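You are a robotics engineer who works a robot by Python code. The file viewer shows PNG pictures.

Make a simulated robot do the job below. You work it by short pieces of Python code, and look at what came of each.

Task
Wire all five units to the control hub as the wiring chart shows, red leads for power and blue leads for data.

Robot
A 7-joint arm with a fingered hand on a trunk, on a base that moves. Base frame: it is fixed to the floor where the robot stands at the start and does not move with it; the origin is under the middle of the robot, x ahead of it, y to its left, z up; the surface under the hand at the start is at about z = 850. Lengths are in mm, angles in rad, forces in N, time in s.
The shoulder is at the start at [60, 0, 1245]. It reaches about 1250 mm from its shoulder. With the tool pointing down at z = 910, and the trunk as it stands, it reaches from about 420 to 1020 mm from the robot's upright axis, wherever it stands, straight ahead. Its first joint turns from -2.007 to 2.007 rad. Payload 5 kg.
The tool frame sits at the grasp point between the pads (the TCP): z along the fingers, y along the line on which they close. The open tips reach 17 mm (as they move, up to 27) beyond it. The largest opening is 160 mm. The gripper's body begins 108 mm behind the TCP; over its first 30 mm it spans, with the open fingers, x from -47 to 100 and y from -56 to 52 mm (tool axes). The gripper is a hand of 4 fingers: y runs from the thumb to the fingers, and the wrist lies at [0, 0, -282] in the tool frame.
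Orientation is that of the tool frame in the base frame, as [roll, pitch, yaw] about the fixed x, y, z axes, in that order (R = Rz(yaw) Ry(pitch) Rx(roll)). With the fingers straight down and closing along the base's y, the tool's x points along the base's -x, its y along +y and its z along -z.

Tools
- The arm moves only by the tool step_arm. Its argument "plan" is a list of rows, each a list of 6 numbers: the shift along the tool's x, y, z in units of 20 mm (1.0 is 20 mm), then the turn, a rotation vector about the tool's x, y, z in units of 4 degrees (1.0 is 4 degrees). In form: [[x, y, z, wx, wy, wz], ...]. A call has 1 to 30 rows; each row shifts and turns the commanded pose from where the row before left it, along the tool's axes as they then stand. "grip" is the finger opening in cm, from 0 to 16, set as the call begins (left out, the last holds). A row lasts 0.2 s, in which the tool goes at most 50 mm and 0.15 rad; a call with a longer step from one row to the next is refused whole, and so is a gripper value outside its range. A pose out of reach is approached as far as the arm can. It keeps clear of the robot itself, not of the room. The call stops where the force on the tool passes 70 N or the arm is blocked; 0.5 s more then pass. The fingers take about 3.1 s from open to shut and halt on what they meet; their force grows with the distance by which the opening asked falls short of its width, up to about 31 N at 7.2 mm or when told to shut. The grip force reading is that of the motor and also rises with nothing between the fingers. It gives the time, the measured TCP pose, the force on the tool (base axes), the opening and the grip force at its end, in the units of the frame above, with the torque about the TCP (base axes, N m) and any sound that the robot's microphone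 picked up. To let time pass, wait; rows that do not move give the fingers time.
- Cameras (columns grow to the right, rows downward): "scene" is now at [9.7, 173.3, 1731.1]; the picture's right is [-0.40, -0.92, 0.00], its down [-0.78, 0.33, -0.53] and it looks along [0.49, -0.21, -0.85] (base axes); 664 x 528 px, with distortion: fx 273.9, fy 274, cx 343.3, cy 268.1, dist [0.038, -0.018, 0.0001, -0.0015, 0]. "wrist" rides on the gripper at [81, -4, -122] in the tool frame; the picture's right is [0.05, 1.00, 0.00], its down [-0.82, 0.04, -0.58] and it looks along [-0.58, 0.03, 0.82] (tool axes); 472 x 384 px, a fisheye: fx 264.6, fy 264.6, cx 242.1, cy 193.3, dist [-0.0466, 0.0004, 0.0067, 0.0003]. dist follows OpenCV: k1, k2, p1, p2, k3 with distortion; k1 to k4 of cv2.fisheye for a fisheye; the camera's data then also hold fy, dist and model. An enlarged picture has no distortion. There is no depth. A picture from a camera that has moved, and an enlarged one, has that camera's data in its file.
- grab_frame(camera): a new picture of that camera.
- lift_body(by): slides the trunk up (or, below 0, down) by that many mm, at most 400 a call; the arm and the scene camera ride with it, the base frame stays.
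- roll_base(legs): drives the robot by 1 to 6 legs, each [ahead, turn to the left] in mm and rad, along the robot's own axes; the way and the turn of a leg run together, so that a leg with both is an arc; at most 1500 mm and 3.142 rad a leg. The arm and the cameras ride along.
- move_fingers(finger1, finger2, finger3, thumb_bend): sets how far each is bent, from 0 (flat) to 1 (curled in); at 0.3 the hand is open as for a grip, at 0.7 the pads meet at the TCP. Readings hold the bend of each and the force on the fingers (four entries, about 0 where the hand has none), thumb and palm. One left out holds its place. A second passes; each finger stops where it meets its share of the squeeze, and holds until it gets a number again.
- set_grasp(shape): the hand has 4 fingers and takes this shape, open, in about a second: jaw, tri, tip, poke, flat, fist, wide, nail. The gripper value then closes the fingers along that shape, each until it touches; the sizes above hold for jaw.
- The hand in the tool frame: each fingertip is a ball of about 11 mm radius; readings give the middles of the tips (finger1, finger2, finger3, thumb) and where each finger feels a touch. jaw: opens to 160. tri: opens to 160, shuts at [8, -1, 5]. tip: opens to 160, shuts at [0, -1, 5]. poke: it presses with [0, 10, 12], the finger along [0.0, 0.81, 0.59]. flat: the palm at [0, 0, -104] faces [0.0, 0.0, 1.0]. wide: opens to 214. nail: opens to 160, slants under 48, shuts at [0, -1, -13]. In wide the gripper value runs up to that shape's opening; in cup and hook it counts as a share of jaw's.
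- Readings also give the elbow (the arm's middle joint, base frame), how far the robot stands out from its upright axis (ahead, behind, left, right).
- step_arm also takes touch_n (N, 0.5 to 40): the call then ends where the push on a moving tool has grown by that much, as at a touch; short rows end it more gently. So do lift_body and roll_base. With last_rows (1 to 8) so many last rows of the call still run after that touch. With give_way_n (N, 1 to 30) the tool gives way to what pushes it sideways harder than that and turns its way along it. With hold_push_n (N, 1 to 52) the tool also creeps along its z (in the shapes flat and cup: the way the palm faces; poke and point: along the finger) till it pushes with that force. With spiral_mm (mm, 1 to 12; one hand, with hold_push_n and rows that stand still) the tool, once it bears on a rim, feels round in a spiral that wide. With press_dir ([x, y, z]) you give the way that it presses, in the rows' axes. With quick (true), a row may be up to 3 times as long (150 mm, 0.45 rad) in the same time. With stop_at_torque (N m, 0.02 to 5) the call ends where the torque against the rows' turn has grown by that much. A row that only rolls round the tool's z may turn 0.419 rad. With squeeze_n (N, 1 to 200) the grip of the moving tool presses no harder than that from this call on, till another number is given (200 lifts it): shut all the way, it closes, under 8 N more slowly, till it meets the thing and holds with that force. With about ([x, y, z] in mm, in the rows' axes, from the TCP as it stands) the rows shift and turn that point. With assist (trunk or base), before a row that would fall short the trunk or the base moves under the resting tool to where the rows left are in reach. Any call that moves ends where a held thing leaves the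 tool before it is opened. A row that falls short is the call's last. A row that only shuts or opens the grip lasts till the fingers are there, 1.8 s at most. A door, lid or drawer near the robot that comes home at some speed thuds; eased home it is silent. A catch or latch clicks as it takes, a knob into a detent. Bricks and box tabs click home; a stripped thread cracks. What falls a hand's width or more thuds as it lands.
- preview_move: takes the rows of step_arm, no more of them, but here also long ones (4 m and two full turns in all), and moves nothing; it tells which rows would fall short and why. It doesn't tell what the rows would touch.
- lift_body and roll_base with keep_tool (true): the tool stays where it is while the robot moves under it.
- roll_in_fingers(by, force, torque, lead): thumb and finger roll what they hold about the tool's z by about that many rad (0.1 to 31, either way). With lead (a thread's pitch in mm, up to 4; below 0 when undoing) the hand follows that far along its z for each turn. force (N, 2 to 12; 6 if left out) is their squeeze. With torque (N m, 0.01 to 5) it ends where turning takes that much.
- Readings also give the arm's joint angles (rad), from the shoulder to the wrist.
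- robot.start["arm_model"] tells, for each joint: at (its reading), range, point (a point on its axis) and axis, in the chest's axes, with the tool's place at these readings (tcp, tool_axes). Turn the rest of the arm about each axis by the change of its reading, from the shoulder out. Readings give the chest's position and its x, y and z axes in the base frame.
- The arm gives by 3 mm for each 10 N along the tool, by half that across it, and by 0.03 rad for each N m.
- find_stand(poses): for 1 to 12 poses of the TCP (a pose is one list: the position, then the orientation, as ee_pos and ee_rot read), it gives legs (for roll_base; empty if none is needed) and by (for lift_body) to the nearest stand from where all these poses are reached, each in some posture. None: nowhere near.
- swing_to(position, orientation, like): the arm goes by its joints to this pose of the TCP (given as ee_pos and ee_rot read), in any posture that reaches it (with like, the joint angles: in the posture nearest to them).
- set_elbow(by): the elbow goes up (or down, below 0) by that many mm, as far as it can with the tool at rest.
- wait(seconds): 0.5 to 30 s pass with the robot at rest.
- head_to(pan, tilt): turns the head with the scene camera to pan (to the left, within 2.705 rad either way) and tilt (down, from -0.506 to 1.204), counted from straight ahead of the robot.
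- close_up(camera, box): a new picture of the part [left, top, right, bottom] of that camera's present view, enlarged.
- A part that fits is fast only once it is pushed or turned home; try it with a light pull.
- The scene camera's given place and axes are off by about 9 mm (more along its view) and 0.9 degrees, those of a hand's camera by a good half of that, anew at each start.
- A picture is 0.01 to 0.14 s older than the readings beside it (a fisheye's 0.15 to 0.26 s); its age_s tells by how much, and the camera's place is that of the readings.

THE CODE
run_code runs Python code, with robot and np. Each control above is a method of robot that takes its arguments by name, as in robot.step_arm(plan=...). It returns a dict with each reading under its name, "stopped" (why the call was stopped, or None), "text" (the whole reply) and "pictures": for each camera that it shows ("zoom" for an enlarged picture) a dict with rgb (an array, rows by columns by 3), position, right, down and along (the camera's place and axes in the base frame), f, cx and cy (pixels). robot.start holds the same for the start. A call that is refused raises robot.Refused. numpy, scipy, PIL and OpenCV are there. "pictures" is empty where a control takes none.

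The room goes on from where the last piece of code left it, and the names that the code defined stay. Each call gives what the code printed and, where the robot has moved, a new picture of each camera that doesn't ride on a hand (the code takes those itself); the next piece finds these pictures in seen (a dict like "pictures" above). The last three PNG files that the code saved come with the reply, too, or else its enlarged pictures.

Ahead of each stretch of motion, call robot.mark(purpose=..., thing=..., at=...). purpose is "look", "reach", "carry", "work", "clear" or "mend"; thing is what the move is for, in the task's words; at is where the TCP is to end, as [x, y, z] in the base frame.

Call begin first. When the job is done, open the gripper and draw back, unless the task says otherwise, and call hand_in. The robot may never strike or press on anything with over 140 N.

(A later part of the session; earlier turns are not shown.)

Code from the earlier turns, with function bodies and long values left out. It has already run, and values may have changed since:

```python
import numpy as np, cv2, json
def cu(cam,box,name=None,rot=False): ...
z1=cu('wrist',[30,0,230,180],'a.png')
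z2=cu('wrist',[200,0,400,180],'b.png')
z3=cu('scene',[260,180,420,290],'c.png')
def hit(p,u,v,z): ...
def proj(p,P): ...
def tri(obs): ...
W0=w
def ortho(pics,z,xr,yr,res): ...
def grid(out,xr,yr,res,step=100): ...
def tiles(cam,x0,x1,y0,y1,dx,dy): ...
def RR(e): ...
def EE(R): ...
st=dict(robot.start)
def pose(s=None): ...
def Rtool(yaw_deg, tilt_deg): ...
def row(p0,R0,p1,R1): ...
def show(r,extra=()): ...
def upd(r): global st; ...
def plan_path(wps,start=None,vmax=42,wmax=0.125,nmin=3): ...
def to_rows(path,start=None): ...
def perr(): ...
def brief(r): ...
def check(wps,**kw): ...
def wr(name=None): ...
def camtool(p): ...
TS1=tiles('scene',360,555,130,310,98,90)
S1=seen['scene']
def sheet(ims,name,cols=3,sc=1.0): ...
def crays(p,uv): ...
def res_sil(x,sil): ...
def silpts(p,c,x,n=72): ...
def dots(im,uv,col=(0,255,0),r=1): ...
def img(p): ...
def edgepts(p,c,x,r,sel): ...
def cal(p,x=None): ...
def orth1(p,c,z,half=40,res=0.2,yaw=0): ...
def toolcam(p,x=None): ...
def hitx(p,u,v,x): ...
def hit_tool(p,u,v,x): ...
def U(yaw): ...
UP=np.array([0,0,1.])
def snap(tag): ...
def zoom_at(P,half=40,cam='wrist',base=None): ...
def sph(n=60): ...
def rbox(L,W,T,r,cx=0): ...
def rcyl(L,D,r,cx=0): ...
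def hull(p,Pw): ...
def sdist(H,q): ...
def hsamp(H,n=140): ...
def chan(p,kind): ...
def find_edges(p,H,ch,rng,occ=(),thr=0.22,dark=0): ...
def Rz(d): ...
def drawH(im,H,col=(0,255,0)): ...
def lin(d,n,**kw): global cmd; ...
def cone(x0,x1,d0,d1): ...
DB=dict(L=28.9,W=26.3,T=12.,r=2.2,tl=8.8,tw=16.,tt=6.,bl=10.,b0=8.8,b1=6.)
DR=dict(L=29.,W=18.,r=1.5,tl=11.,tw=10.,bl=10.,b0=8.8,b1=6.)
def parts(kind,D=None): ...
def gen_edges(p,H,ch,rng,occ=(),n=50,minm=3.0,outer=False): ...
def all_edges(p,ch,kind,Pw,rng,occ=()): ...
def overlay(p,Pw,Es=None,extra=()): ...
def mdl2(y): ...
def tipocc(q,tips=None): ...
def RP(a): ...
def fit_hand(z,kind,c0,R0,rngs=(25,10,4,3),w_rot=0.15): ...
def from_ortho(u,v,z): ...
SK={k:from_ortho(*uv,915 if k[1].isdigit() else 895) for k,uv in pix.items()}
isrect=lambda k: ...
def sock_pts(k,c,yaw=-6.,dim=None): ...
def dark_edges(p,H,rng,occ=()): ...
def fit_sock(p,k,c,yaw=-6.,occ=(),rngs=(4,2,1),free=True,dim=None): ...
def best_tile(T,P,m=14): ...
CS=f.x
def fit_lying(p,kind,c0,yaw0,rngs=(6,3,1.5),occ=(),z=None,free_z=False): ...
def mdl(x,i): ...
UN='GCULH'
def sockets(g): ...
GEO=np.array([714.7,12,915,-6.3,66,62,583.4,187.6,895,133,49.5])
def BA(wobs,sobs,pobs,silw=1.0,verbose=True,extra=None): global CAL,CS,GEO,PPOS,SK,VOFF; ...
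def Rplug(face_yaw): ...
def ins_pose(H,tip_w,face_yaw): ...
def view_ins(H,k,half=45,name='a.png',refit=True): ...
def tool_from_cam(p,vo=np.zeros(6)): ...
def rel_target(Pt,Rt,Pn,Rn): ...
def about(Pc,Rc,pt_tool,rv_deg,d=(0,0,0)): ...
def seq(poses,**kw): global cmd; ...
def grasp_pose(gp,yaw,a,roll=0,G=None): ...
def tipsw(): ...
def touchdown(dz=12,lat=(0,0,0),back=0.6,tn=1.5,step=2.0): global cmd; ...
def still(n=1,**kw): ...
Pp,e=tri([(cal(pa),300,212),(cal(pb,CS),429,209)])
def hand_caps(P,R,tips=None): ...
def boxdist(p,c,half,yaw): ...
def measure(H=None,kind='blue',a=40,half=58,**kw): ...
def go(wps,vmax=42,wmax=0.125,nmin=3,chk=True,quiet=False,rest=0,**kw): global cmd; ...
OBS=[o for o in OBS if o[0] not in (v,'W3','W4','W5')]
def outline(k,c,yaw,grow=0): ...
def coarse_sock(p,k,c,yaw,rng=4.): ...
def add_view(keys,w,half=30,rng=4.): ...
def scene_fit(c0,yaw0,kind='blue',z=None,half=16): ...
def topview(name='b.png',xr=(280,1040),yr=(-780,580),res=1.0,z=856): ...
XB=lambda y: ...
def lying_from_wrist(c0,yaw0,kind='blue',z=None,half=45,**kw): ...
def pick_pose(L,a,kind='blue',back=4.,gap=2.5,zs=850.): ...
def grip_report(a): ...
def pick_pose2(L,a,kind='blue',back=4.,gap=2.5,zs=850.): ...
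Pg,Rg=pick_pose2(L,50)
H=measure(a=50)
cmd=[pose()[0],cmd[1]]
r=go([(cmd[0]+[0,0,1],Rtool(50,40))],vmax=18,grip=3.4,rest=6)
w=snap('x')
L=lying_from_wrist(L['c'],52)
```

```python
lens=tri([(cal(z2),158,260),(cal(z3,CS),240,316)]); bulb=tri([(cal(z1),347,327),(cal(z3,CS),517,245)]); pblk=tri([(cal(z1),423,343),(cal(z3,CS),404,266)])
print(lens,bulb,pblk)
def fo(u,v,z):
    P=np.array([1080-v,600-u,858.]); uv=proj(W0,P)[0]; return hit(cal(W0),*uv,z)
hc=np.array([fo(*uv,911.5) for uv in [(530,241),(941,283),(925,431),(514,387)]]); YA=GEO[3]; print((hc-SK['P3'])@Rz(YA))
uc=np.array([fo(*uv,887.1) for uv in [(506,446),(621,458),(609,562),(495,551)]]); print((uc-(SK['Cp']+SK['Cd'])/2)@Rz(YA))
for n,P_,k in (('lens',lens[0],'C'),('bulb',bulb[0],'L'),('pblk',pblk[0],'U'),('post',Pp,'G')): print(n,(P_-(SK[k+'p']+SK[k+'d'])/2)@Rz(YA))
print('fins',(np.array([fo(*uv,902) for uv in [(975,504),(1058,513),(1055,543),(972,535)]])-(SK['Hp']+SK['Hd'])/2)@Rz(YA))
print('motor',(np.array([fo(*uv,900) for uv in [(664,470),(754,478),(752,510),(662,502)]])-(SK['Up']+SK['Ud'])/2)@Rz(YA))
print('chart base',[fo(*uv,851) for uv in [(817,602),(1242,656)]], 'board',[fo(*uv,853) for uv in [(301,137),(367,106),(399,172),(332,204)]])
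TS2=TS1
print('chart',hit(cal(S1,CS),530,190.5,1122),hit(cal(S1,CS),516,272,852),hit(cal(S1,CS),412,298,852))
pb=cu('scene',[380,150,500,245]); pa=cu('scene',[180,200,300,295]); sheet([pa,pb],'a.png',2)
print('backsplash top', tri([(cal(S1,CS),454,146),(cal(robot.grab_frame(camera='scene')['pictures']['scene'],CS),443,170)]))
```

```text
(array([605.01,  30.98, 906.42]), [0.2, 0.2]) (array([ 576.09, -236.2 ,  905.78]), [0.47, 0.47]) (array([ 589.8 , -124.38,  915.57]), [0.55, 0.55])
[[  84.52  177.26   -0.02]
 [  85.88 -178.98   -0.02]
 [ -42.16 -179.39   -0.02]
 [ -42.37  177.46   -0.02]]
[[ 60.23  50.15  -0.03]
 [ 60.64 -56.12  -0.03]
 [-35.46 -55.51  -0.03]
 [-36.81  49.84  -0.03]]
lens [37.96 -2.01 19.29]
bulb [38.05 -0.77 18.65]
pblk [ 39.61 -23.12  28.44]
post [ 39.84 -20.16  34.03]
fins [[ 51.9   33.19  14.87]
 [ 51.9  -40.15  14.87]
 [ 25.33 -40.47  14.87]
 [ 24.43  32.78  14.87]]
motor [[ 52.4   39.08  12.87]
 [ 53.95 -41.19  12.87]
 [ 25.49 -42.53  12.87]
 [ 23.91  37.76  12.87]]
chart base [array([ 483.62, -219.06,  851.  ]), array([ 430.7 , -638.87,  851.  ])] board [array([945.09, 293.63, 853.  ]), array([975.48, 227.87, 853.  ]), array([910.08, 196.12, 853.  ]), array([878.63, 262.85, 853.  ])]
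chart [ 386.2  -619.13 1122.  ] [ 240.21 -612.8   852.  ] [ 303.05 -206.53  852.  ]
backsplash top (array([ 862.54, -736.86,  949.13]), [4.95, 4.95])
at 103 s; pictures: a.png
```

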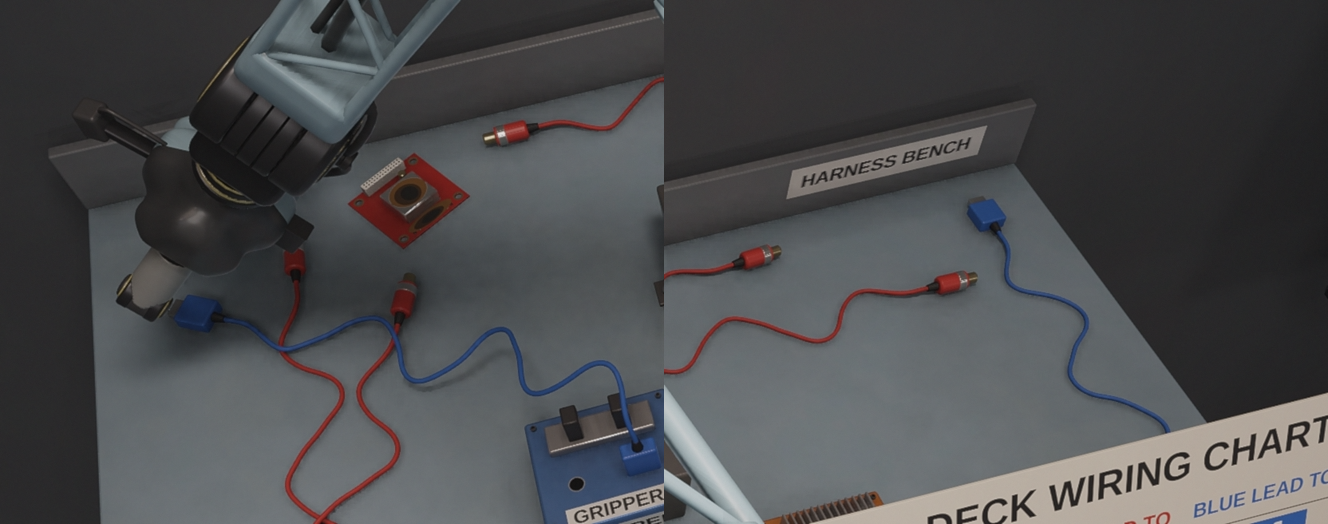

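```python
q=cal(pb,CS); B0=hit(q,350,164,850); hs=np.arange(40,120,1.); e=[np.linalg.norm(proj(q,B0+[0,0,h])[0]-[370,104]) for h in hs]; HB=hs[np.argmin(e)]; print(B0,HB,min(e),XB(B0[1]),hit(cal(pa,CS),89,209,850))
BOX={}
def addbox(n,c,h,yaw=None): BOX[n]=(np.array(c,float),np.array(h,float),Rz(YA if yaw is None else yaw))
loc=lambda o,d:np.array(o,float)+Rz(YA)@np.array(d,float)
addbox('hub',loc(SK['P3'],[21.5,0,-31]),[64,178.5,31])
for k in UN:
    m=(SK[k+'p']+SK[k+'d'])/2; addbox('unit'+k,loc(m,[12,0,-18.6]),[48,53,18.6])
    if k=='G': addbox('post1',loc(m,[39,-18,17]),[7,5.5,17]); addbox('post2',loc(m,[39,18,17]),[7,5.5,17]); addbox('plate',loc(m,[38,0,4.5]),[11.5,39,4.5])
    if k=='C': addbox('lens',loc(m,[38,0,10]),[12,12,10])
    if k=='L': addbox('bulb',loc(m,[38,0,9.5]),[14,14,9.5])
    if k=='U': addbox('motor',loc(m,[38,0,14]),[14,40,14])
    if k=='H': addbox('fins',loc(m,[38,0,9]),[14,38,9])
addbox('backboard',loc([XB(0),0,850],[10,-120,HB/2]),[10,650,HB/2]); addbox('wall',loc([XB(0),0,1500],[122,0,0]),[100,2000,1500])
addbox('table',loc([XB(0),0,800],[-330,-120,0]),[330,650,50]); addbox('board',[927,245,862],[37,37,12],20)
TL=np.array([438,-212,1122.]); BL=np.array([290,-197,852.]); d_=TL-BL; Lc_=np.linalg.norm(d_); ez=d_/Lc_; ey=U(YA+90); ex=np.cross(ey,ez)
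BOX['chart']=((TL+BL)/2-ey*208,np.array([5,210,Lc_/2]),np.stack([ex,ey,ez],1)); addbox('chartfoot',loc([484,-218,853],[-100,-211,0]),[100,212,3])
addbox('strut',loc([484,-218,850],[-75,-211,80]),[50,135,80])
def seated(k): addbox('plug'+k,SK[k]+[0,0,19],[7,13,19] if isrect(k) else [9,9,19])
seated('Gd')
LOOSE={}
def loose(n,c,yaw,kind): addbox('loose'+n,np.r_[c[:2],857 if kind=='blue' else 859],[24,13,7] if kind=='blue' else [25,9,9],yaw); LOOSE[n]=(np.array(c[:2],float),yaw,kind)
for n,c_,y_ in [('B2l',(566,461),79),('B2r',(465,-13),-102),('B3l',(464.6,328),83.5),('B3r',(412.4,-153),-96.6),('B4l',(395,330),83.7),('B4r',(345.7,-151),-96),('B5f',(837.5,-717),-5)]: loose(n,c_,y_,'blue')
for n,c_,y_ in [('R1f',(900,350),-8),('R2f',(822,274),-22),('Rn1',(412,415),178),('Rn2',(383,487),160),('R3l',(957,148),86),('R3r',(912,-338),-94),('R4l',(888,0),86),('R4r',(877,-490),-93),('R5l',(834,-154),85),('R5r',(773,-637),-95)]: loose(n,c_,y_,'red')
def body_pts():
    out=[]
    for z in (-125,-150):
        for x in (-28,0,28):
            for y in (-34,0,34): out.append((4,0,np.array([x,y,z]),21.))
    for z,r_ in ((-185,36),(-215,42),(-250,50),(-282,55)): out.append((5,0,np.array([0,0,z]),r_))
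    out+=[(6,0,np.array([88,-5,-131.]),17.),(6,0,np.array([60,-5,-140.]),9.)]
    return out
BODY=body_pts(); NAMES=['f1','f2','f3','thumb','palm','wrist','cam']
def clear(P,R,tips=None,lim=8,skip=(),held=None,ret=False):
    C=hand_caps(P,R,tips)+[(k,j,P+R@p,r_) for k,j,p,r_ in BODY]
    pts=np.array([c[2] for c in C]); rad=np.array([c[3] for c in C]); ks=np.array([c[0] for c in C]); out={}
    for n,(c,h,Rb) in BOX.items():
        if n in skip: continue
        q=np.abs((pts-c)@Rb)-h; d=np.linalg.norm(np.maximum(q,0),axis=1)+np.minimum(q.max(1),0)-rad
        for k in range(7):
            m=d[ks==k].min()
            if m<lim: out[NAMES[k]+'/'+n]=round(float(m),1)
    return out
def clear_path(wps,tips=None,lim=12,skip=(),**kw):
    out={}; path=plan_path(wps,**kw)
    for i,(p,R) in enumerate(path):
        for k,m in clear(p,R,tips,lim,skip).items():
            if k not in out or m<out[k][0]: out[k]=(m,'%d/%d'%(i+1,len(path)))
    return out
def tip_pose(L,a=40,kind='blue',back=6.,side=-2.,zs=850.,f3=10.8):
    """grasp for the plain pinch: thumb nail and parked third finger just off the bench"""
    ar=np.radians(a); ht=7.7*np.sin(ar)+13.6*np.cos(ar)+4.0*np.cos(ar); hf=5.7*np.sin(ar)+13.5*np.cos(ar)+5.6*np.cos(ar); h3=f3+30*np.sin(ar)-14.0*np.cos(ar)
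    ph=min((ht-hf)/57.,(ht-h3)/(124+29.)); h0=ht-29*ph
    roll=np.degrees(ph)-perr()[1]@U(L['yaw']); Gt=np.array([0,-0.2,4.5]); yaw=L['yaw']+side
    gp=L['c']*[1,1,0]-back*U(L['yaw'])+[0,0,zs+h0-4.5*np.cos(ar)]
    P,R=grasp_pose(gp,yaw,a,roll,Gt); return P-L['off']*[1,1,0],R
Pg,Rg=tip_pose(L,40,back=5); print(Pg,(Rg@np.array(st['fingertips']).T).T+Pg-[0,0,850],clear(Pg,Rg))
```

```text
[ 891.57 -787.22  850.  ] 70.0 2.174381319397708 898.5082015078364 [1032.94  501.74  850.  ]
[875.01 424.74 868.61] [[979.11 357.85  49.8 ]
 [898.63 409.62  14.42]
 [950.93 321.17  12.98]
 [853.53 445.17  15.49]] {'f2/table': 3.9, 'f3/table': 2.5, 'thumb/table': 3.2, 'f3/looseR1f': 7.2}
at 103 s; pictures: none, as the robot has not moved
```

```python
def grab(L,a=41,kind='blue',back=5.,side=-2.,zs=850.,sq=18,tol=1.8,vmax=20):
    Pg,Rg=tip_pose(L,a,kind,back,side,zs); print('clearance',clear(Pg,Rg,skip=('table',)))
    r=go([(Pg+3.5*UP,Rg)],vmax=vmax,quiet=True)
    if r['stopped']: return None
    zc=pose()[0][2]-Pg[2]
    r=touchdown(8,back=0.2,step=1.6,tn=2.0); dz=pose()[0][2]-Pg[2]; print('height over plan: before %.1f after %.1f'%(zc,dz),(tipsw()-[0,0,zs])[:,2])
    if dz>tol: print('TOO HIGH'); return None
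    r=still(1,grip=0,squeeze_n=sq); grip_report(a); print((tipsw()-[0,0,zs])[:,2],r['opening'])
    return measure(kind=kind,a=a)
robot.mark(purpose='reach',thing='other plug of the gripper unit blue lead',at=[875,425,868])
H=grab(L)
sheet([H['z'],H['im']] if H else [wr()],'a.png',2)
```

```text
clearance {'f3/looseR1f': 7.1}
t 106.4 stop None pos [874.3, 425.2, 869.3] F [0.3, -0.1, 2.2] T [0.06, 0.03, 0.01] q [0.009, 1.445, 0.648, 1.332, 0.712, -0.119, -0.119]
   bend [0.02, 0.62, 0.02, 0.62] ff [0.1, 0.0, 0.0, 0.0, 2.0, 0.0] tips [-0.4, 27.8, 5.6] [-0.1, -29.6, 3.5] err [0. 0. 0.] [ 0.36  0.21 -0.27]
   >> touch: [-, -, -, [-8.1, -33.8, 19.0]]
   >> joints allow a turn about the tool's z of: [2.793, -5.934]
   >> a touch in row 5; it went on from row 6
height over plan: before 3.4 after 0.7 [50.91 15.1  12.72 16.3 ]
t 107.5 stop None pos [874.3, 425.4, 869.1] F [-0.15, 0.15, 2.45] T [-0.08, -0.03, -0.02] q [0.009, 1.445, 0.648, 1.332, 0.712, -0.119, -0.119]
   bend [0.06, 0.65, 0.05, 0.65] ff [0.0, 13.9, 1.1, 0.0, 14.6, 0.0] tips [0.5, 19.8, 6.2] [0.8, -23.1, 4.0] err [ 0.   0.2 -0.2] [ 0.5   0.21 -0.2 ]
   >> touch: [-, [-1.1, 13.3, 7.5], [-36.9, 121.4, -4.6], [-1.7, -14.3, 7.3]]
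   >> joints allow a turn about the tool's z of: [2.793, -5.934]
contacts/tilt [([-1.1, 13.3, 7.5], 17.8), ([-1.7, -14.3, 7.3], 24.6)] forces 13.9 14.6 span 42.9
[47.8  14.94  9.6  16.42] 20.0
in hand: c [-3.82  0.44 16.01] tip [13.61 -0.46 30.98] pitch a 40.6 side -2.2 roll 0.3 rms 0.86 [76, 15, 23]
   grip in plug frame [-3.66  1.48 11.18]
at 108 s; pictures: scene, a.png
```

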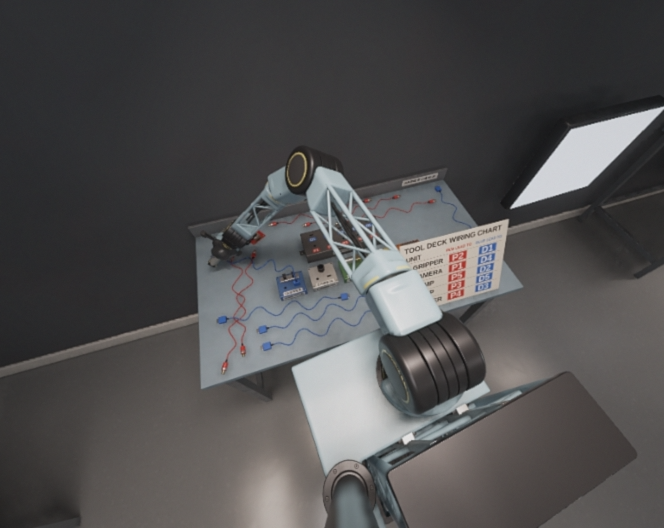

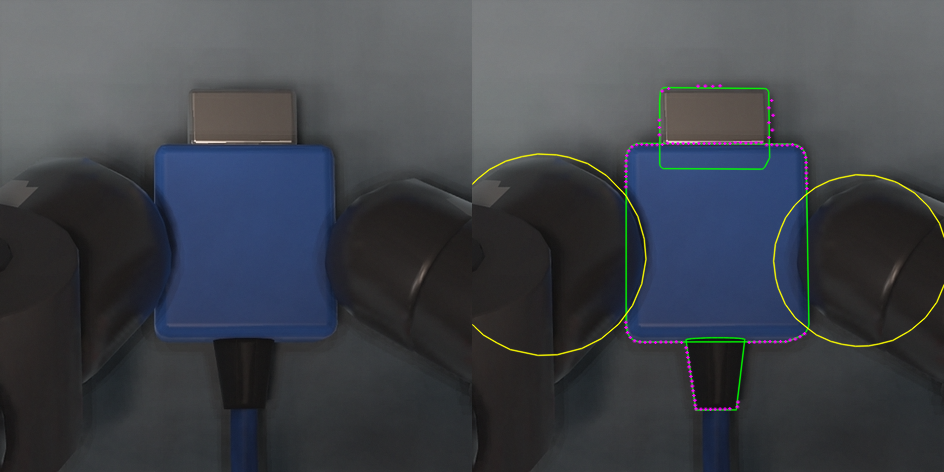

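```python
robot.mark(purpose='carry',thing='gripper unit blue lead to hub socket D1',at=[768,10,960])
Ph,Rh=ins_pose(H,SK['D1']+16*UP,YA+180); print(Ph)
wps=[(cmd[0]+[-4,-4,45],cmd[1]),(np.array([800,240,1010.]),Rtool(112,0)),(Ph+[0,20,35],Rh),(Ph,Rh)]
tp=np.array(st['fingertips']); tp[0]=[30,95,3.5]; tp[2]=[-30,95,3.5]
print(clear_path(wps,tp,vmax=35,wmax=0.12),check(wps))
r=go(wps,vmax=35,wmax=0.12,squeeze_n=28)
if not r['stopped']:
    r=upd(robot.move_fingers(finger1=0,finger3=0)); brief(r)
w=snap('D1 hover'); H2=measure(H)
v,ims=add_view(['D1','P1','D2','P2','P3','D3'],w)
sheet([w,H2['im'],zoom_at(SK['D1']+6*UP,36,base=cal(w))],'a.png',3); sheet(ims or [w],'b.png',3)
```

```text
[764.    10.95 958.02]
{'f3/table': (3.5, '1/26'), 'f3/looseR1f': (-5.6, '1/26')} every row is in reach
t 112.5 stop stopped in row 23: the held thing left the tool; the commanded pose is now the measured one pos [776.1, 87.2, 996.1] F [0.5, 0.1, 0.7] T [0.0, -0.01, -0.01] q [-0.641, 0.995, -0.506, 2.005, -0.131, -0.321, -0.541]
   bend [0.03, 0.7, 0.03, 0.69] ff [0.1, 0.0, 0.0, 0.0, 0.0, 0.0] tips [0.7, 12.1, 5.6] [0.2, -14.2, 4.1] err [0. 0. 0.] [0. 0. 0.]
   >> joints allow a turn about the tool's z of: [5.934, -3.491]
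   >> heard: thud
   >> stopped in row 23: the held thing left the tool; the commanded pose is now the measured one
in hand: c [ 27.33  -1.1  -58.64] tip [ 44.76  -1.46 -43.64] pitch a 40.7 side -0.9 roll 16.8 rms 1.38 [0, 6, 0]
   grip in plug frame [ 21.04 -20.13 -62.51]
D1 [-0.2  -2.31  0.  ] 0.15 60 2.5 True
P1 [ 0.14 -2.06  0.  ] 0.22 60 2.5 True
D2 [-0.46 -1.87  0.  ] 0.23 49 2.16 True
P2 [-0.01 -1.8   0.  ] 0.22 60 2.5 True
D3 [-0.62 -1.63  0.  ] 0.02 60 2.5 True
at 113 s; pictures: scene, a.png, b.png
```

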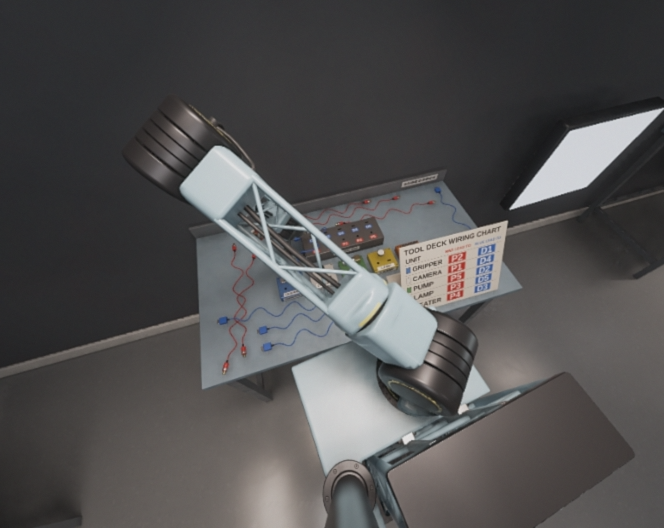

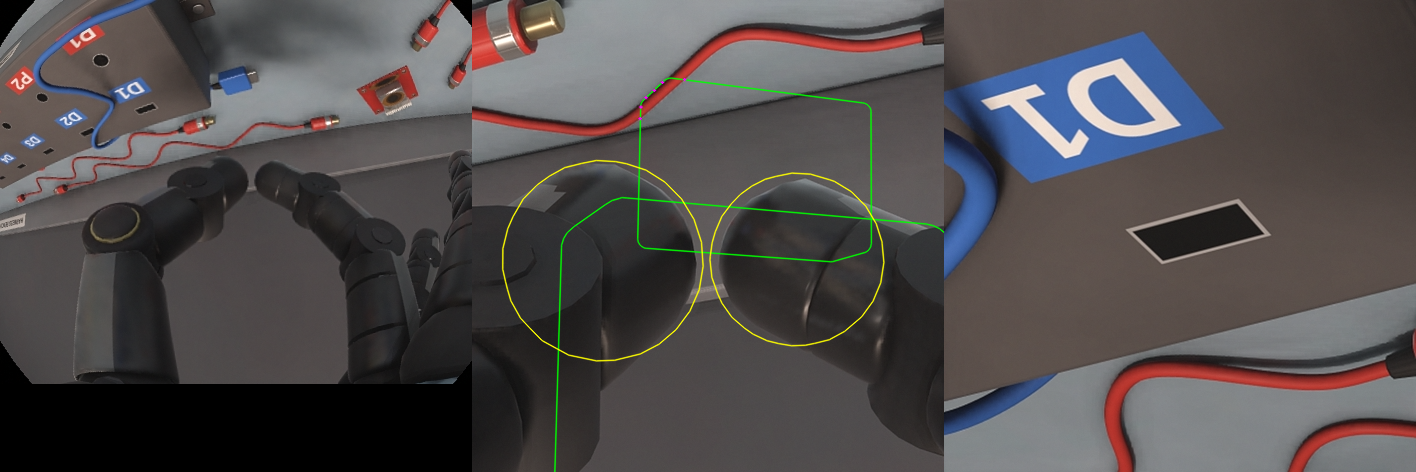

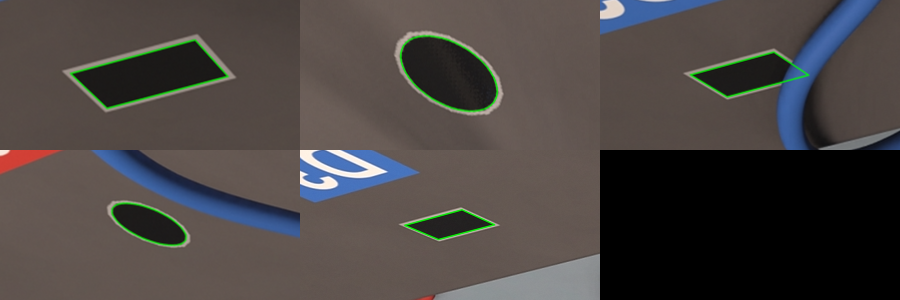

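```python
OBS=[o for o in OBS if o[0]!=v]
w=wr(); c0=hit(cal(w),235,80,857); print(c0)
L=lying_from_wrist(c0,95,half=40); print((L['c']-SK['P3'])@Rz(YA))
T=topview('b.png',xr=(520,1040),yr=(-300,400),res=0.6)
sheet([cu('wrist',[20,0,300,190]),L['im']],'a.png',2,1.5)
```

```text
[838.36  65.43 857.  ]
blue [840.23  64.94 856.6 ] 86.9 rms 0.54 127 cam-cmd [-1.07 -0.84  0.42] read-cmd [0. 0. 0.]
[117.32 193.07 -54.92]
at 113 s; pictures: b.png, a.png
```

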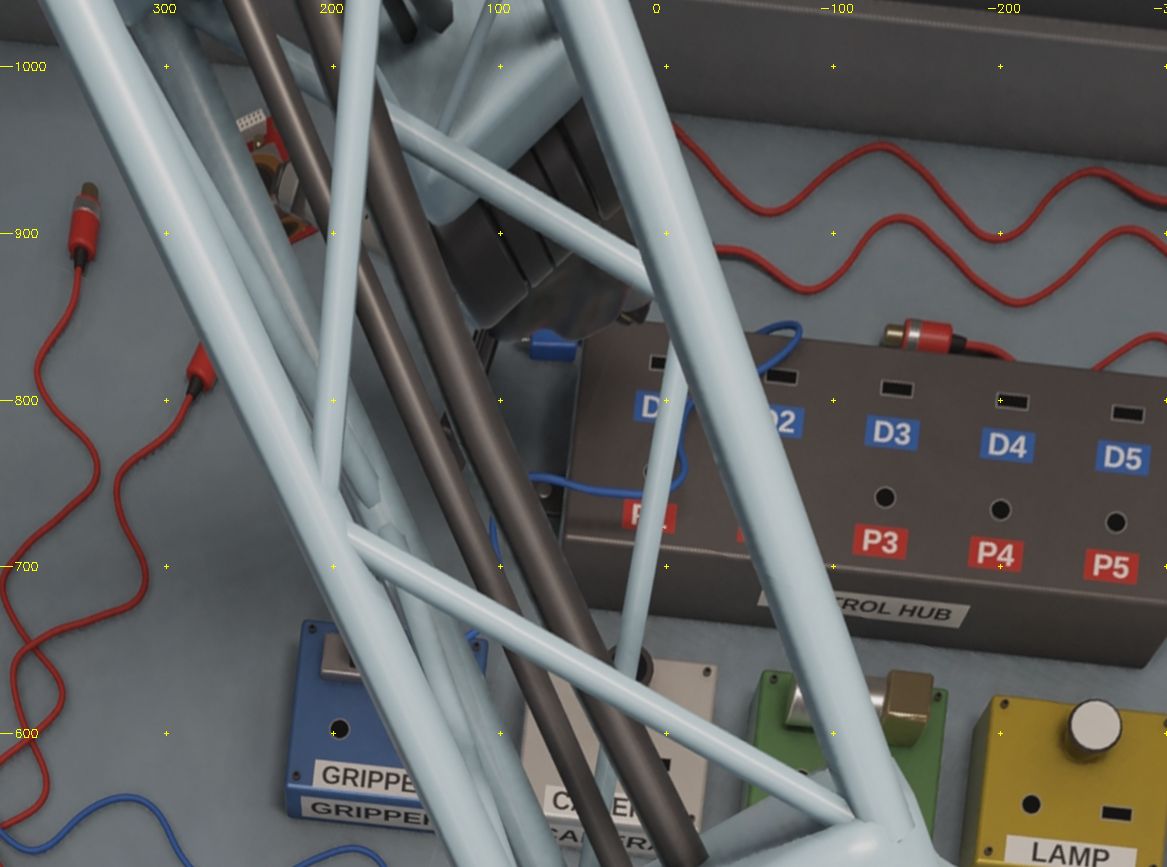

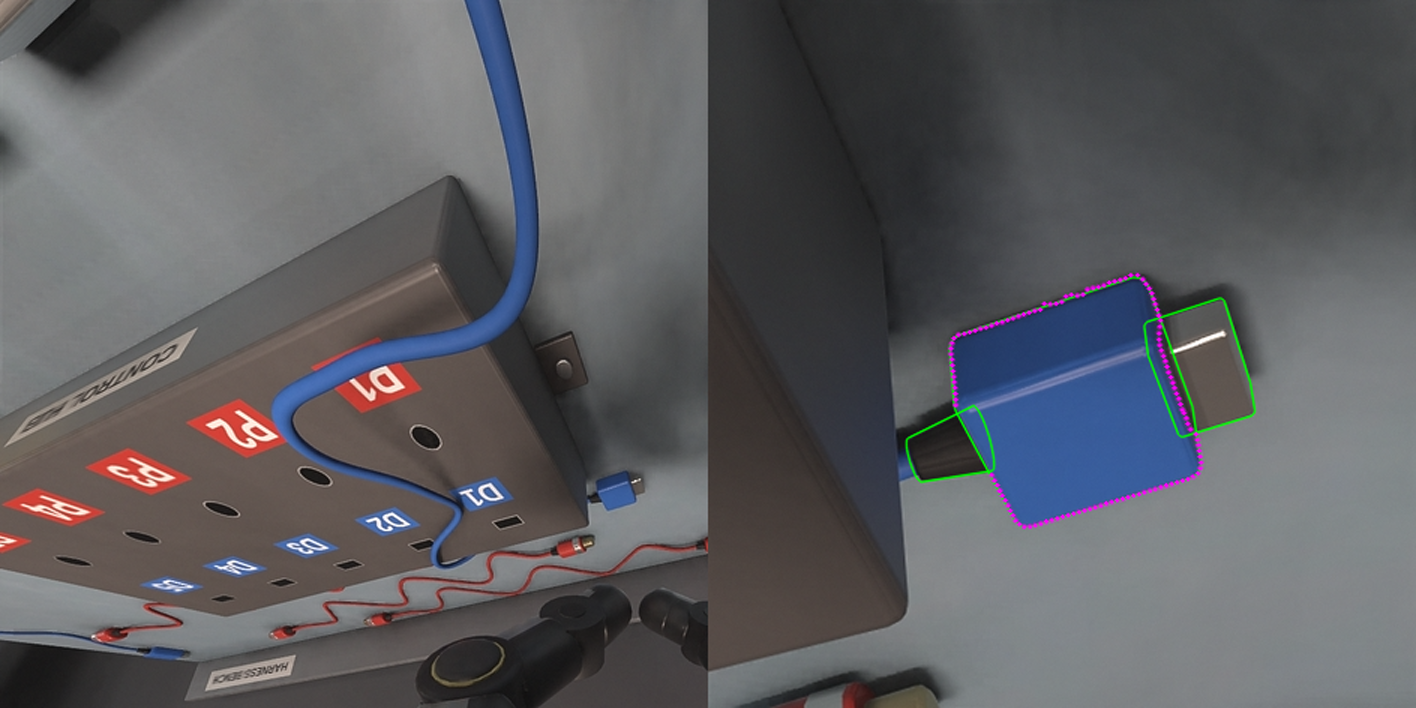

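```python
def tip_pose(L,a=40,kind='blue',back=6.,side=-2.,zs=850.,f3=10.8):
    ar=np.radians(a); s=abs(np.sin(ar)); ht=7.7*s+13.6*np.cos(ar)+4.6*np.cos(ar); hf=5.7*s+13.5*np.cos(ar)+5.6*np.cos(ar); h3=f3+30*s-14.0*np.cos(ar)
    ph=min((ht-hf)/57.,(ht-h3)/(124+29.)); h0=ht-29*ph
    roll=np.degrees(ph)-perr()[1]@U(L['yaw']); Gt=np.array([0,-0.2,4.5]); yaw=L['yaw']+side
    gp=L['c']*[1,1,0]-back*U(L['yaw'])+[0,0,zs+h0-4.5*np.cos(ar)]
    P,R=grasp_pose(gp,yaw,a,roll,Gt); return P-L['off']*[1,1,0],R
T34=np.array([[30,123.3,-13.5],[-0.4,27.8,5.6],[-29.5,124.3,-15],[-0.1,-29.6,3.5]])
for a_ in (0,-8,-15):
    Pg,Rg=tip_pose(L,a_,back=-1,side=0); print(a_,clear(Pg,Rg,T34,skip=('table',)))
Pg,Rg=tip_pose(L,-12,back=-1,side=0)
wps=[(Pg+[0,8,85],Rg)]; print(clear_path(wps,T34),check(wps))
robot.mark(purpose='mend',thing='blue plug that fell behind the hub',at=[float(x) for x in Pg])
r=go(wps,grip=3.4,rest=2)
L=lying_from_wrist(L['c'],L['yaw']); sheet([L['w'],L['im']],'a.png',2)
```

```text
0 {'thumb/hub': -1.0}
-8 {'thumb/hub': 3.0}
-15 {'thumb/hub': 3.1}
{} every row is in reach
t 115.7 stop None pos [840.8, 75.3, 954.4] F [0.07, -0.17, 0.04] T [0.02, 0.01, 0.02] q [-0.436, 1.189, -0.452, 1.328, 0.323, 0.747, 0.056]
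   bend [0.01, 0.62, 0.01, 0.62] ff [0.1, 0.0, 0.0, 0.0, 0.0, 0.0] tips [0.2, 26.3, 6.2] [0.5, -29.3, 4.9] err [-0.77 -0.4  -0.24] [ 0.03  0.15 -0.24]
   >> joints allow a turn about the tool's z of: [3.316, -3.84]
blue [838.84  65.69 856.6 ] 87.2 rms 0.22 107 cam-cmd [-1.81 -0.76  0.96] read-cmd [-0.77 -0.4  -0.24]
at 116 s; pictures: scene, a.png
```

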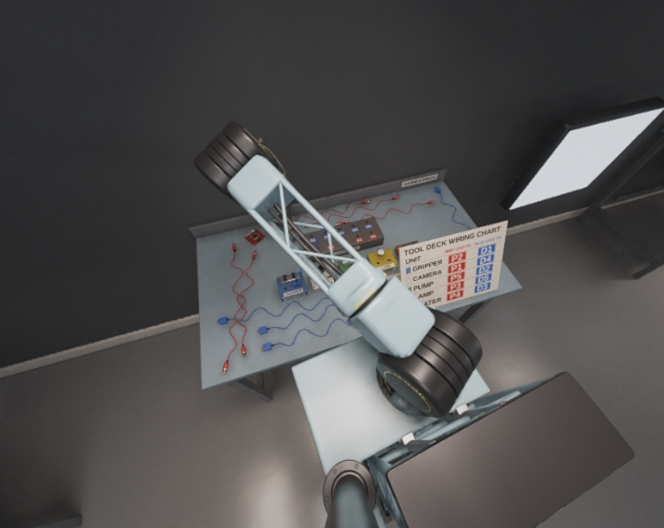

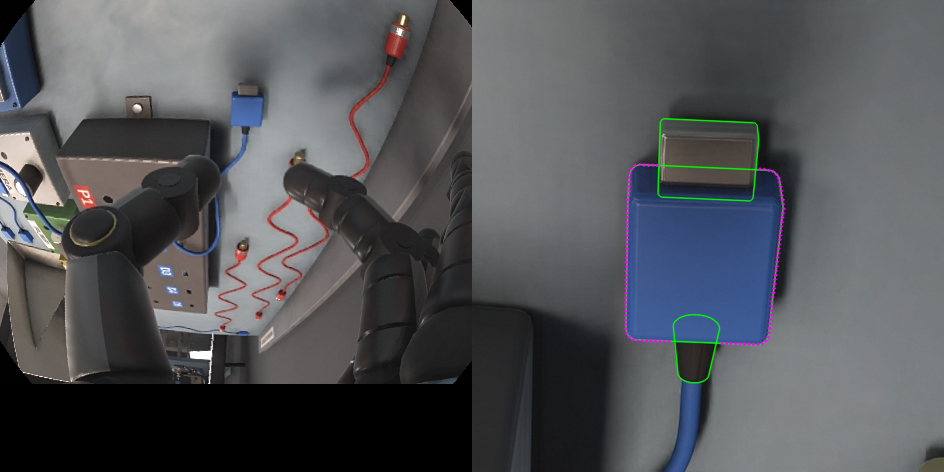

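```python
H=grab(L,a=-14,back=-2,side=0,sq=7)
sheet([H['z'],H['im']] if H else [wr()],'a.png',2)
```

```text
clearance {'thumb/hub': 4.7}
t 118.7 stop None pos [840.5, 69.9, 870.4] F [-0.4, 0.0, -0.3] T [0.01, 0.01, 0.0] q [-0.429, 1.33, -0.443, 1.244, 0.314, 0.7, 0.099]
   bend [0.01, 0.62, 0.01, 0.61] ff [0.1, 0.1, 0.0, 0.1, 0.1, 0.1] tips [0.2, 26.3, 6.2] [-0.1, -30.1, 4.0] err [0. 0. 0.] [ 0.14  0.12 -0.14]
   >> joints allow a turn about the tool's z of: [3.316, -3.84]
   >> a touch in row 4; it went on from row 6
height over plan: before 4.3 after 0.7 [28.4  14.53 44.05 16.32]
t 120.2 stop None pos [840.5, 69.9, 870.4] F [0.02, 0.06, 0.26] T [-0.01, 0.03, 0.04] q [-0.429, 1.33, -0.443, 1.243, 0.314, 0.7, 0.099]
   bend [0.12, 0.66, 0.13, 0.64] ff [0.0, 5.8, 0.0, 0.1, 5.6, 0.0] tips [0.0, 19.9, 6.4] [-0.1, -24.4, 3.2] err [0. 0. 0.] [ 0.15  0.23 -0.17]
   >> touch: [-, [0.1, 10.8, 6.0], -, [1.2, -15.1, 7.2]]
   >> joints allow a turn about the tool's z of: [3.316, -3.84]
contacts/tilt [([0.1, 10.8, 6.0], -2.0), ([1.2, -15.1, 7.2], 24.0)] forces 5.8 5.6 span 44.3
[18.41 14.29 32.71 17.18] 21.7
in hand: c [-0.27 -1.08 14.94] tip [22.03 -0.87  9.3 ] pitch a -14.2 side 0.5 roll -0.3 rms 0.28 [59, 22, 16]
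   grip in plug frame [2.69 0.34 9.78]
at 121 s; pictures: scene, a.png
```

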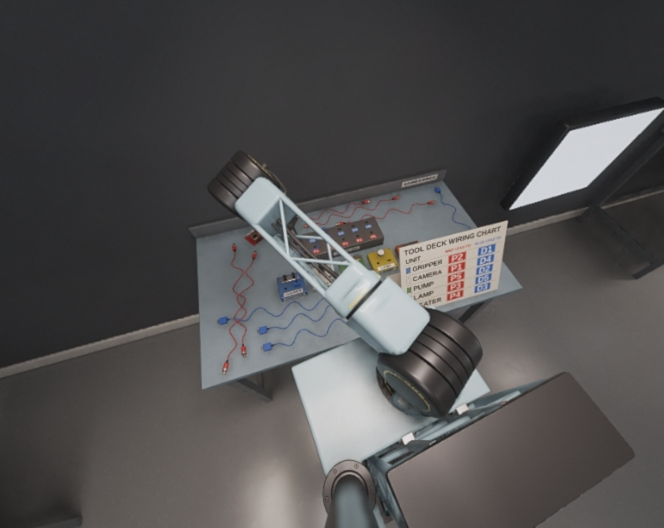

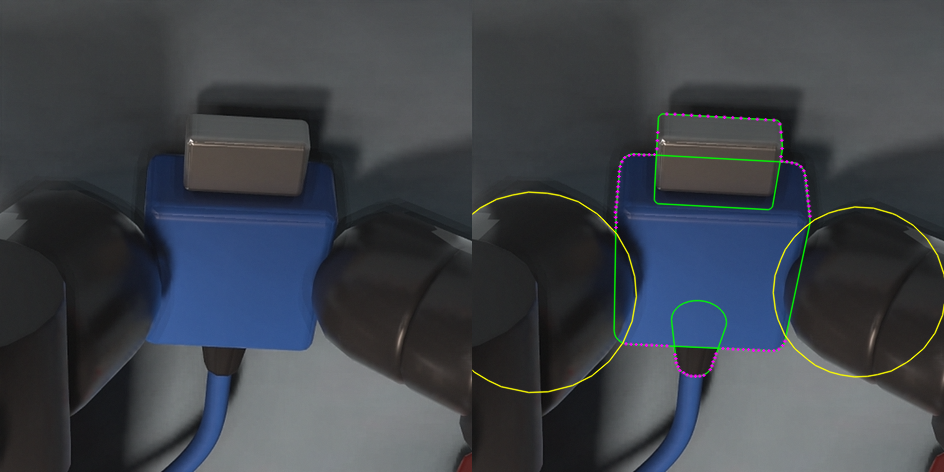

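```python
del BOX['looseB2l']; loose('B2l',(566,461),79,'blue')
z0=cmd[0][2]; Rr=lambda y:Rz(y-87.2)@cmd[1]
wps=[(np.array([838,110,z0+36]),Rr(87)),(np.array([835,300,z0+40]),Rr(68)),(np.array([866,462,z0+24]),Rr(45)),(np.array([868,466,z0+4]),Rr(45))]
print(clear_path(wps,None,skip=('table',)),check(wps))
r=go(wps,vmax=32)
if not r['stopped']:
    r=touchdown(8,back=0.3,step=2,tn=2.0)
    H=measure(H); r=still(1,grip=4.0)
    r=go([(cmd[0]+[-8,-8,62],Rtool(45,20))],vmax=25)
    r=upd(robot.move_fingers(finger2=0.605,finger3=1,thumb_bend=0.64)); brief(r)
w=snap('x'); sheet([w,H['im']],'a.png',2)
```

```text
{'f1/looseR3l': (9.2, '1/12')} would fall short: row 9, 10, 11, 12 (row 9: the arm is stretched; short by 4.0 mm and 0.017 rad; no clear posture reaches the last pose from here; it does with the base 200.0 mm ahead and 0.0 to the left; it does with the tool turned by [0.367, -0.367, 0.0] rad about the base axes; with assist the robot looks for a place from which the rows are in reach)
Traceback (most recent call last):
  File "code76", line 6, in <module>
    r=go(wps,vmax=32)
  File "code53", line 6, in go
    if not t.startswith('every row'): raise Exception(t)
                                      ^^^^^^^^^^^^^^^^^^
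Exception: would fall short: row 12, 13, 14, 15 (row 12: the arm is stretched; short by 22.0 mm and 0.052 rad; no clear posture reaches the last pose from here; it does with the base 200.0 mm ahead and 0.0 to the left; it does with the tool turned by [0.367, -0.367, 0.0] rad about the base axes; with assist the robot looks for a place from which the rows are in reach)
at 121 s; pictures: scene
```

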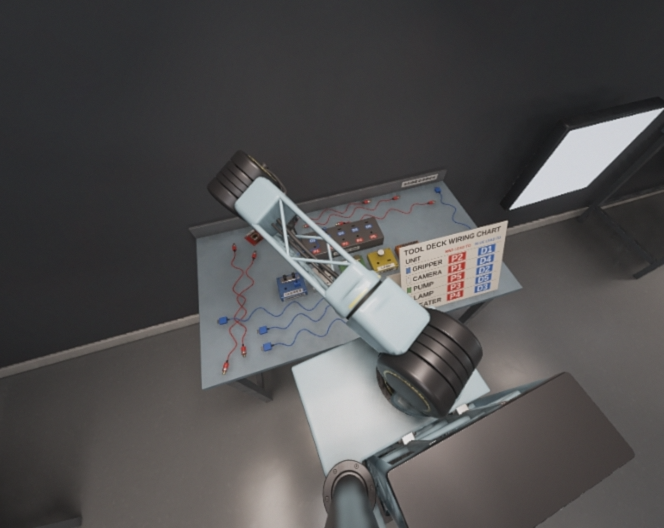

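```python
wps=[(np.array([838,110,z0+36]),Rr(87)),(np.array([805,300,z0+42]),Rr(74)),(np.array([752,452,z0+26]),Rr(58)),(np.array([752,456,z0+4]),Rr(58))]
print(clear_path(wps,None,skip=('table',)),check(wps))
r=go(wps,vmax=32)
if not r['stopped']:
    r=touchdown(8,back=0.3,step=2,tn=2.0)
    H=measure(H); r=still(1,grip=4.0)
    r=go([(cmd[0]+[-8,-8,62],Rtool(58,20))],vmax=25)
    r=upd(robot.move_fingers(finger2=0.605,finger3=1,thumb_bend=0.64)); brief(r)
w=snap('x'); sheet([w,H['im']],'a.png',2)
```

```text
{'f1/looseR3l': (9.2, '1/12')} every row is in reach
t 124.6 stop None pos [752.8, 455.3, 875.1] F [0.3, 0.0, 0.3] T [0.0, 0.04, -0.01] q [-0.794, 1.529, -0.503, 0.752, 0.461, 1.166, 1.025]
   bend [0.26, 0.66, 0.27, 0.64] ff [0.1, 5.7, 0.0, 0.1, 5.2, 0.0] tips [0.0, 19.9, 6.4] [0.2, -24.2, 3.7] err [ 0.8 -0.7  0.7] [ 0.    0.08 -0.04]
   >> touch: [-, [0.3, 11.2, 6.6], -, [1.3, -14.7, 7.8]]
   >> joints allow a turn about the tool's z of: [2.094, -4.363]
t 126.1 stop stopped in row 5: the force on the tool changed by as much as was asked; the commanded pose now lies on the row's line, as far along as the tool got pos [753.6, 455.8, 871.5] F [0.4, 0.0, 1.3] T [-0.01, 0.0, 0.02] q [-0.791, 1.538, -0.499, 0.742, 0.461, 1.164, 1.025]
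   bend [0.26, 0.66, 0.27, 0.64] ff [0.4, 6.0, 0.0, 0.0, 6.3, 0.0] tips [0.0, 19.9, 6.4] [0.2, -24.2, 3.7] err [0. 0. 0.] [0.13 0.06 0.01]
   >> touch: [-, [0.2, 11.9, 6.7], -, [0.0, -15.1, 7.9]]
   >> joints allow a turn about the tool's z of: [2.094, -4.363]
   >> stopped in row 5: the force on the tool changed by as much as was asked; the commanded pose now lies on the row's line, as far along as the tool got
in hand: c [-0.33 -0.91 15.13] tip [21.93 -0.73  9.37] pitch a -14.5 side 0.5 roll 0.5 rms 0.40 [57, 24, 17]
   grip in plug frame [2.94 0.54 9.65]
t 127.8 stop None pos [753.5, 456.1, 871.1] F [-0.06, -0.17, 1.15] T [-0.02, -0.01, 0.0] q [-0.791, 1.539, -0.499, 0.74, 0.461, 1.164, 1.025]
   bend [0.01, 0.6, 0.02, 0.57] ff [0.0, 0.0, 0.0, 0.0, 0.0, 0.0] tips [0.0, 30.3, 6.9] [0.6, -38.2, 3.9] err [-0.1  0.3 -0.4] [0.13 0.06 0.01]
   >> joints allow a turn about the tool's z of: [2.094, -4.363]
t 129.8 stop None pos [744.8, 447.7, 932.5] F [0.8, -0.7, 0.5] T [-0.04, -0.03, 0.0] q [-0.539, 1.119, -0.019, 1.513, 0.733, 0.258, 0.401]
   bend [0.03, 0.6, 0.02, 0.6] ff [0.0, 0.0, 0.1, 0.1, 0.1, 0.0] tips [0.0, 30.3, 6.9] [-0.2, -31.8, 3.7] err [-0.8 -0.1 -1. ] [-0.09 -0.36 -0.09]
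   >> joints allow a turn about the tool's z of: [2.967, -4.887]
t 131.0 stop None pos [745.0, 447.2, 932.0] F [0.13, -0.03, 0.02] T [0.01, -0.01, 0.0] q [-0.536, 1.121, -0.017, 1.511, 0.733, 0.26, 0.401]
   bend [0.03, 0.6, 0.15, 0.64] ff [0.0, 0.0, 0.0, 0.1, 0.1, 0.0] tips [0.0, 30.3, 6.9] [-0.4, -24.2, 3.7] err [-0.6 -0.6 -1.5] [-0.04 -0.27 -0.11]
at 131 s; pictures: scene, a.png
```

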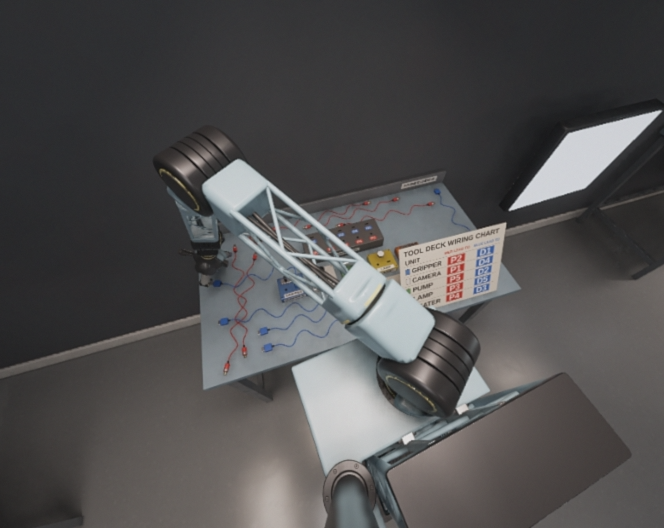

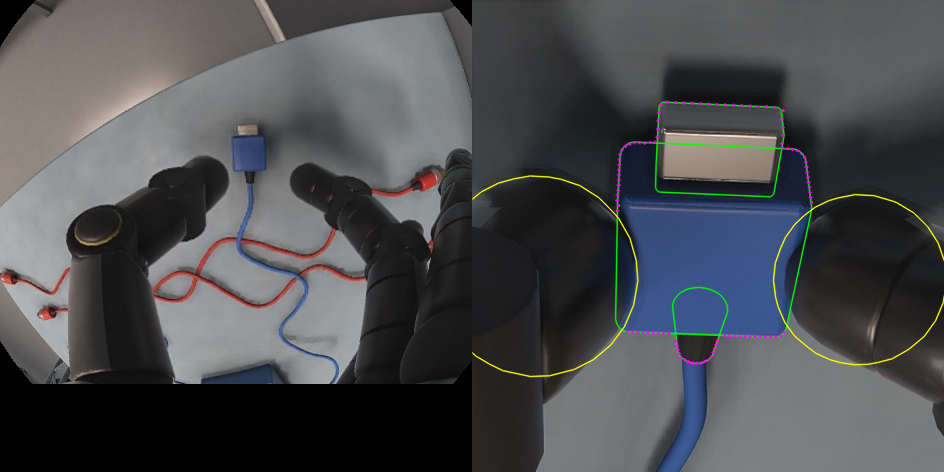

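```python
L=lying_from_wrist(np.array([752,454,857.]),58)
robot.mark(purpose='reach',thing='other plug of the gripper unit blue lead',at=[748,449,867])
Pg,Rg=pick_pose2(L,51)
r=go([(Pg+52*UP,Rg)],vmax=10,wmax=0.05,rest=3); print(r['fingertips'])
L=lying_from_wrist(L['c'],L['yaw']); sheet([L['w'],L['im']],'a.png',2)
```

```text
blue [749.38 454.87 856.6 ] 63.2 rms 0.66 128 cam-cmd [-2.41  0.55 -2.04] read-cmd [-0.6 -0.6 -1.5]
t 134.7 stop None pos [745.9, 449.1, 917.7] F [0.04, 0.42, 0.27] T [0.0, 0.0, 0.0] q [0.284, 1.569, 0.934, 1.67, 0.227, -0.23, -0.079]
   bend [0.03, 0.6, 0.48, 0.64] ff [0.0, 0.1, 0.1, 0.1, 0.0, 0.1] tips [0.0, 30.3, 6.9] [-0.4, -24.2, 3.7] err [-1.33  0.7  -0.76] [-0.17 -0.03 -0.38]
   >> joints allow a turn about the tool's z of: [1.571, -5.585]
[[30.2, 121.9, -12.6], [0.0, 30.3, 6.9], [-29.8, 52.0, 14.7], [-0.4, -24.2, 3.7]]
blue [749.89 454.25 856.6 ] 63.4 rms 0.13 127 cam-cmd [-2.29 -0.69 -0.18] read-cmd [-1.33  0.7  -0.76]
at 135 s; pictures: scene, a.png
```

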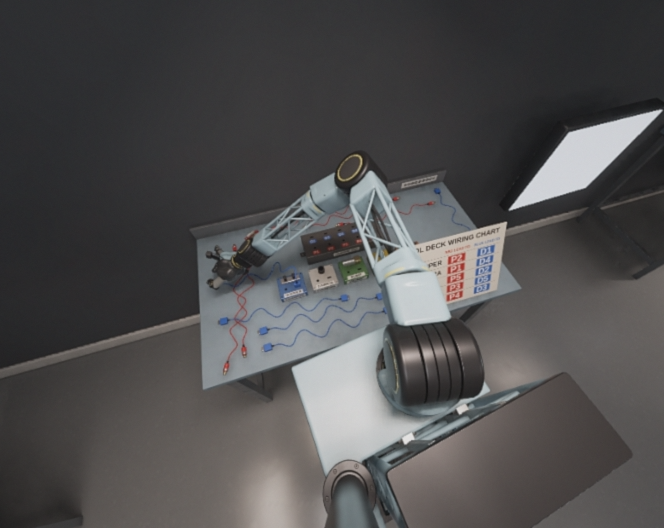

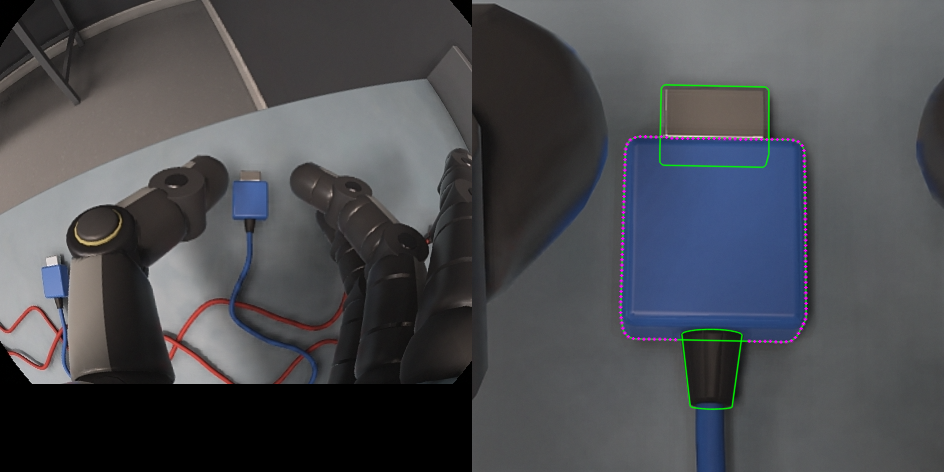

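```python
r=still(10,squeeze_n=200); print(r['fingertips'])
if r['bend'][2]<0.97: r=upd(robot.wait(seconds=1.5)); print(r['bend'],r['fingertips'])
L=lying_from_wrist(L['c'],L['yaw']); sheet([L['w'],L['im']],'a.png',2)
```

```text
t 137.2 stop None pos [745.9, 449.1, 917.6] F [0.02, -0.07, -0.01] T [-0.01, 0.0, 0.01] q [0.284, 1.569, 0.934, 1.67, 0.227, -0.23, -0.079]
   bend [0.03, 0.6, 0.88, 0.64] ff [0.1, 0.0, 0.1, 0.0, 0.1, 0.0] tips [0.0, 30.3, 6.9] [-0.4, -24.2, 3.7] err [-1.33  0.7  -0.86] [-0.27 -0.1  -0.52]
   >> joints allow a turn about the tool's z of: [1.571, -5.585]
[[30.2, 121.9, -12.6], [0.0, 30.3, 6.9], [-30.2, -24.8, -23.2], [-0.4, -24.2, 3.7]]
[0.03, 0.6, 0.97, 0.64] [[30.2, 121.9, -12.6], [0.0, 30.3, 6.9], [-29.6, -26.1, -47.1], [-0.4, -24.2, 3.7]]
blue [749.93 454.33 856.6 ] 63.4 rms 0.1 127 cam-cmd [-2.3  -0.62 -0.19] read-cmd [-1.33  0.7  -0.86]
at 139 s; pictures: scene, a.png
```

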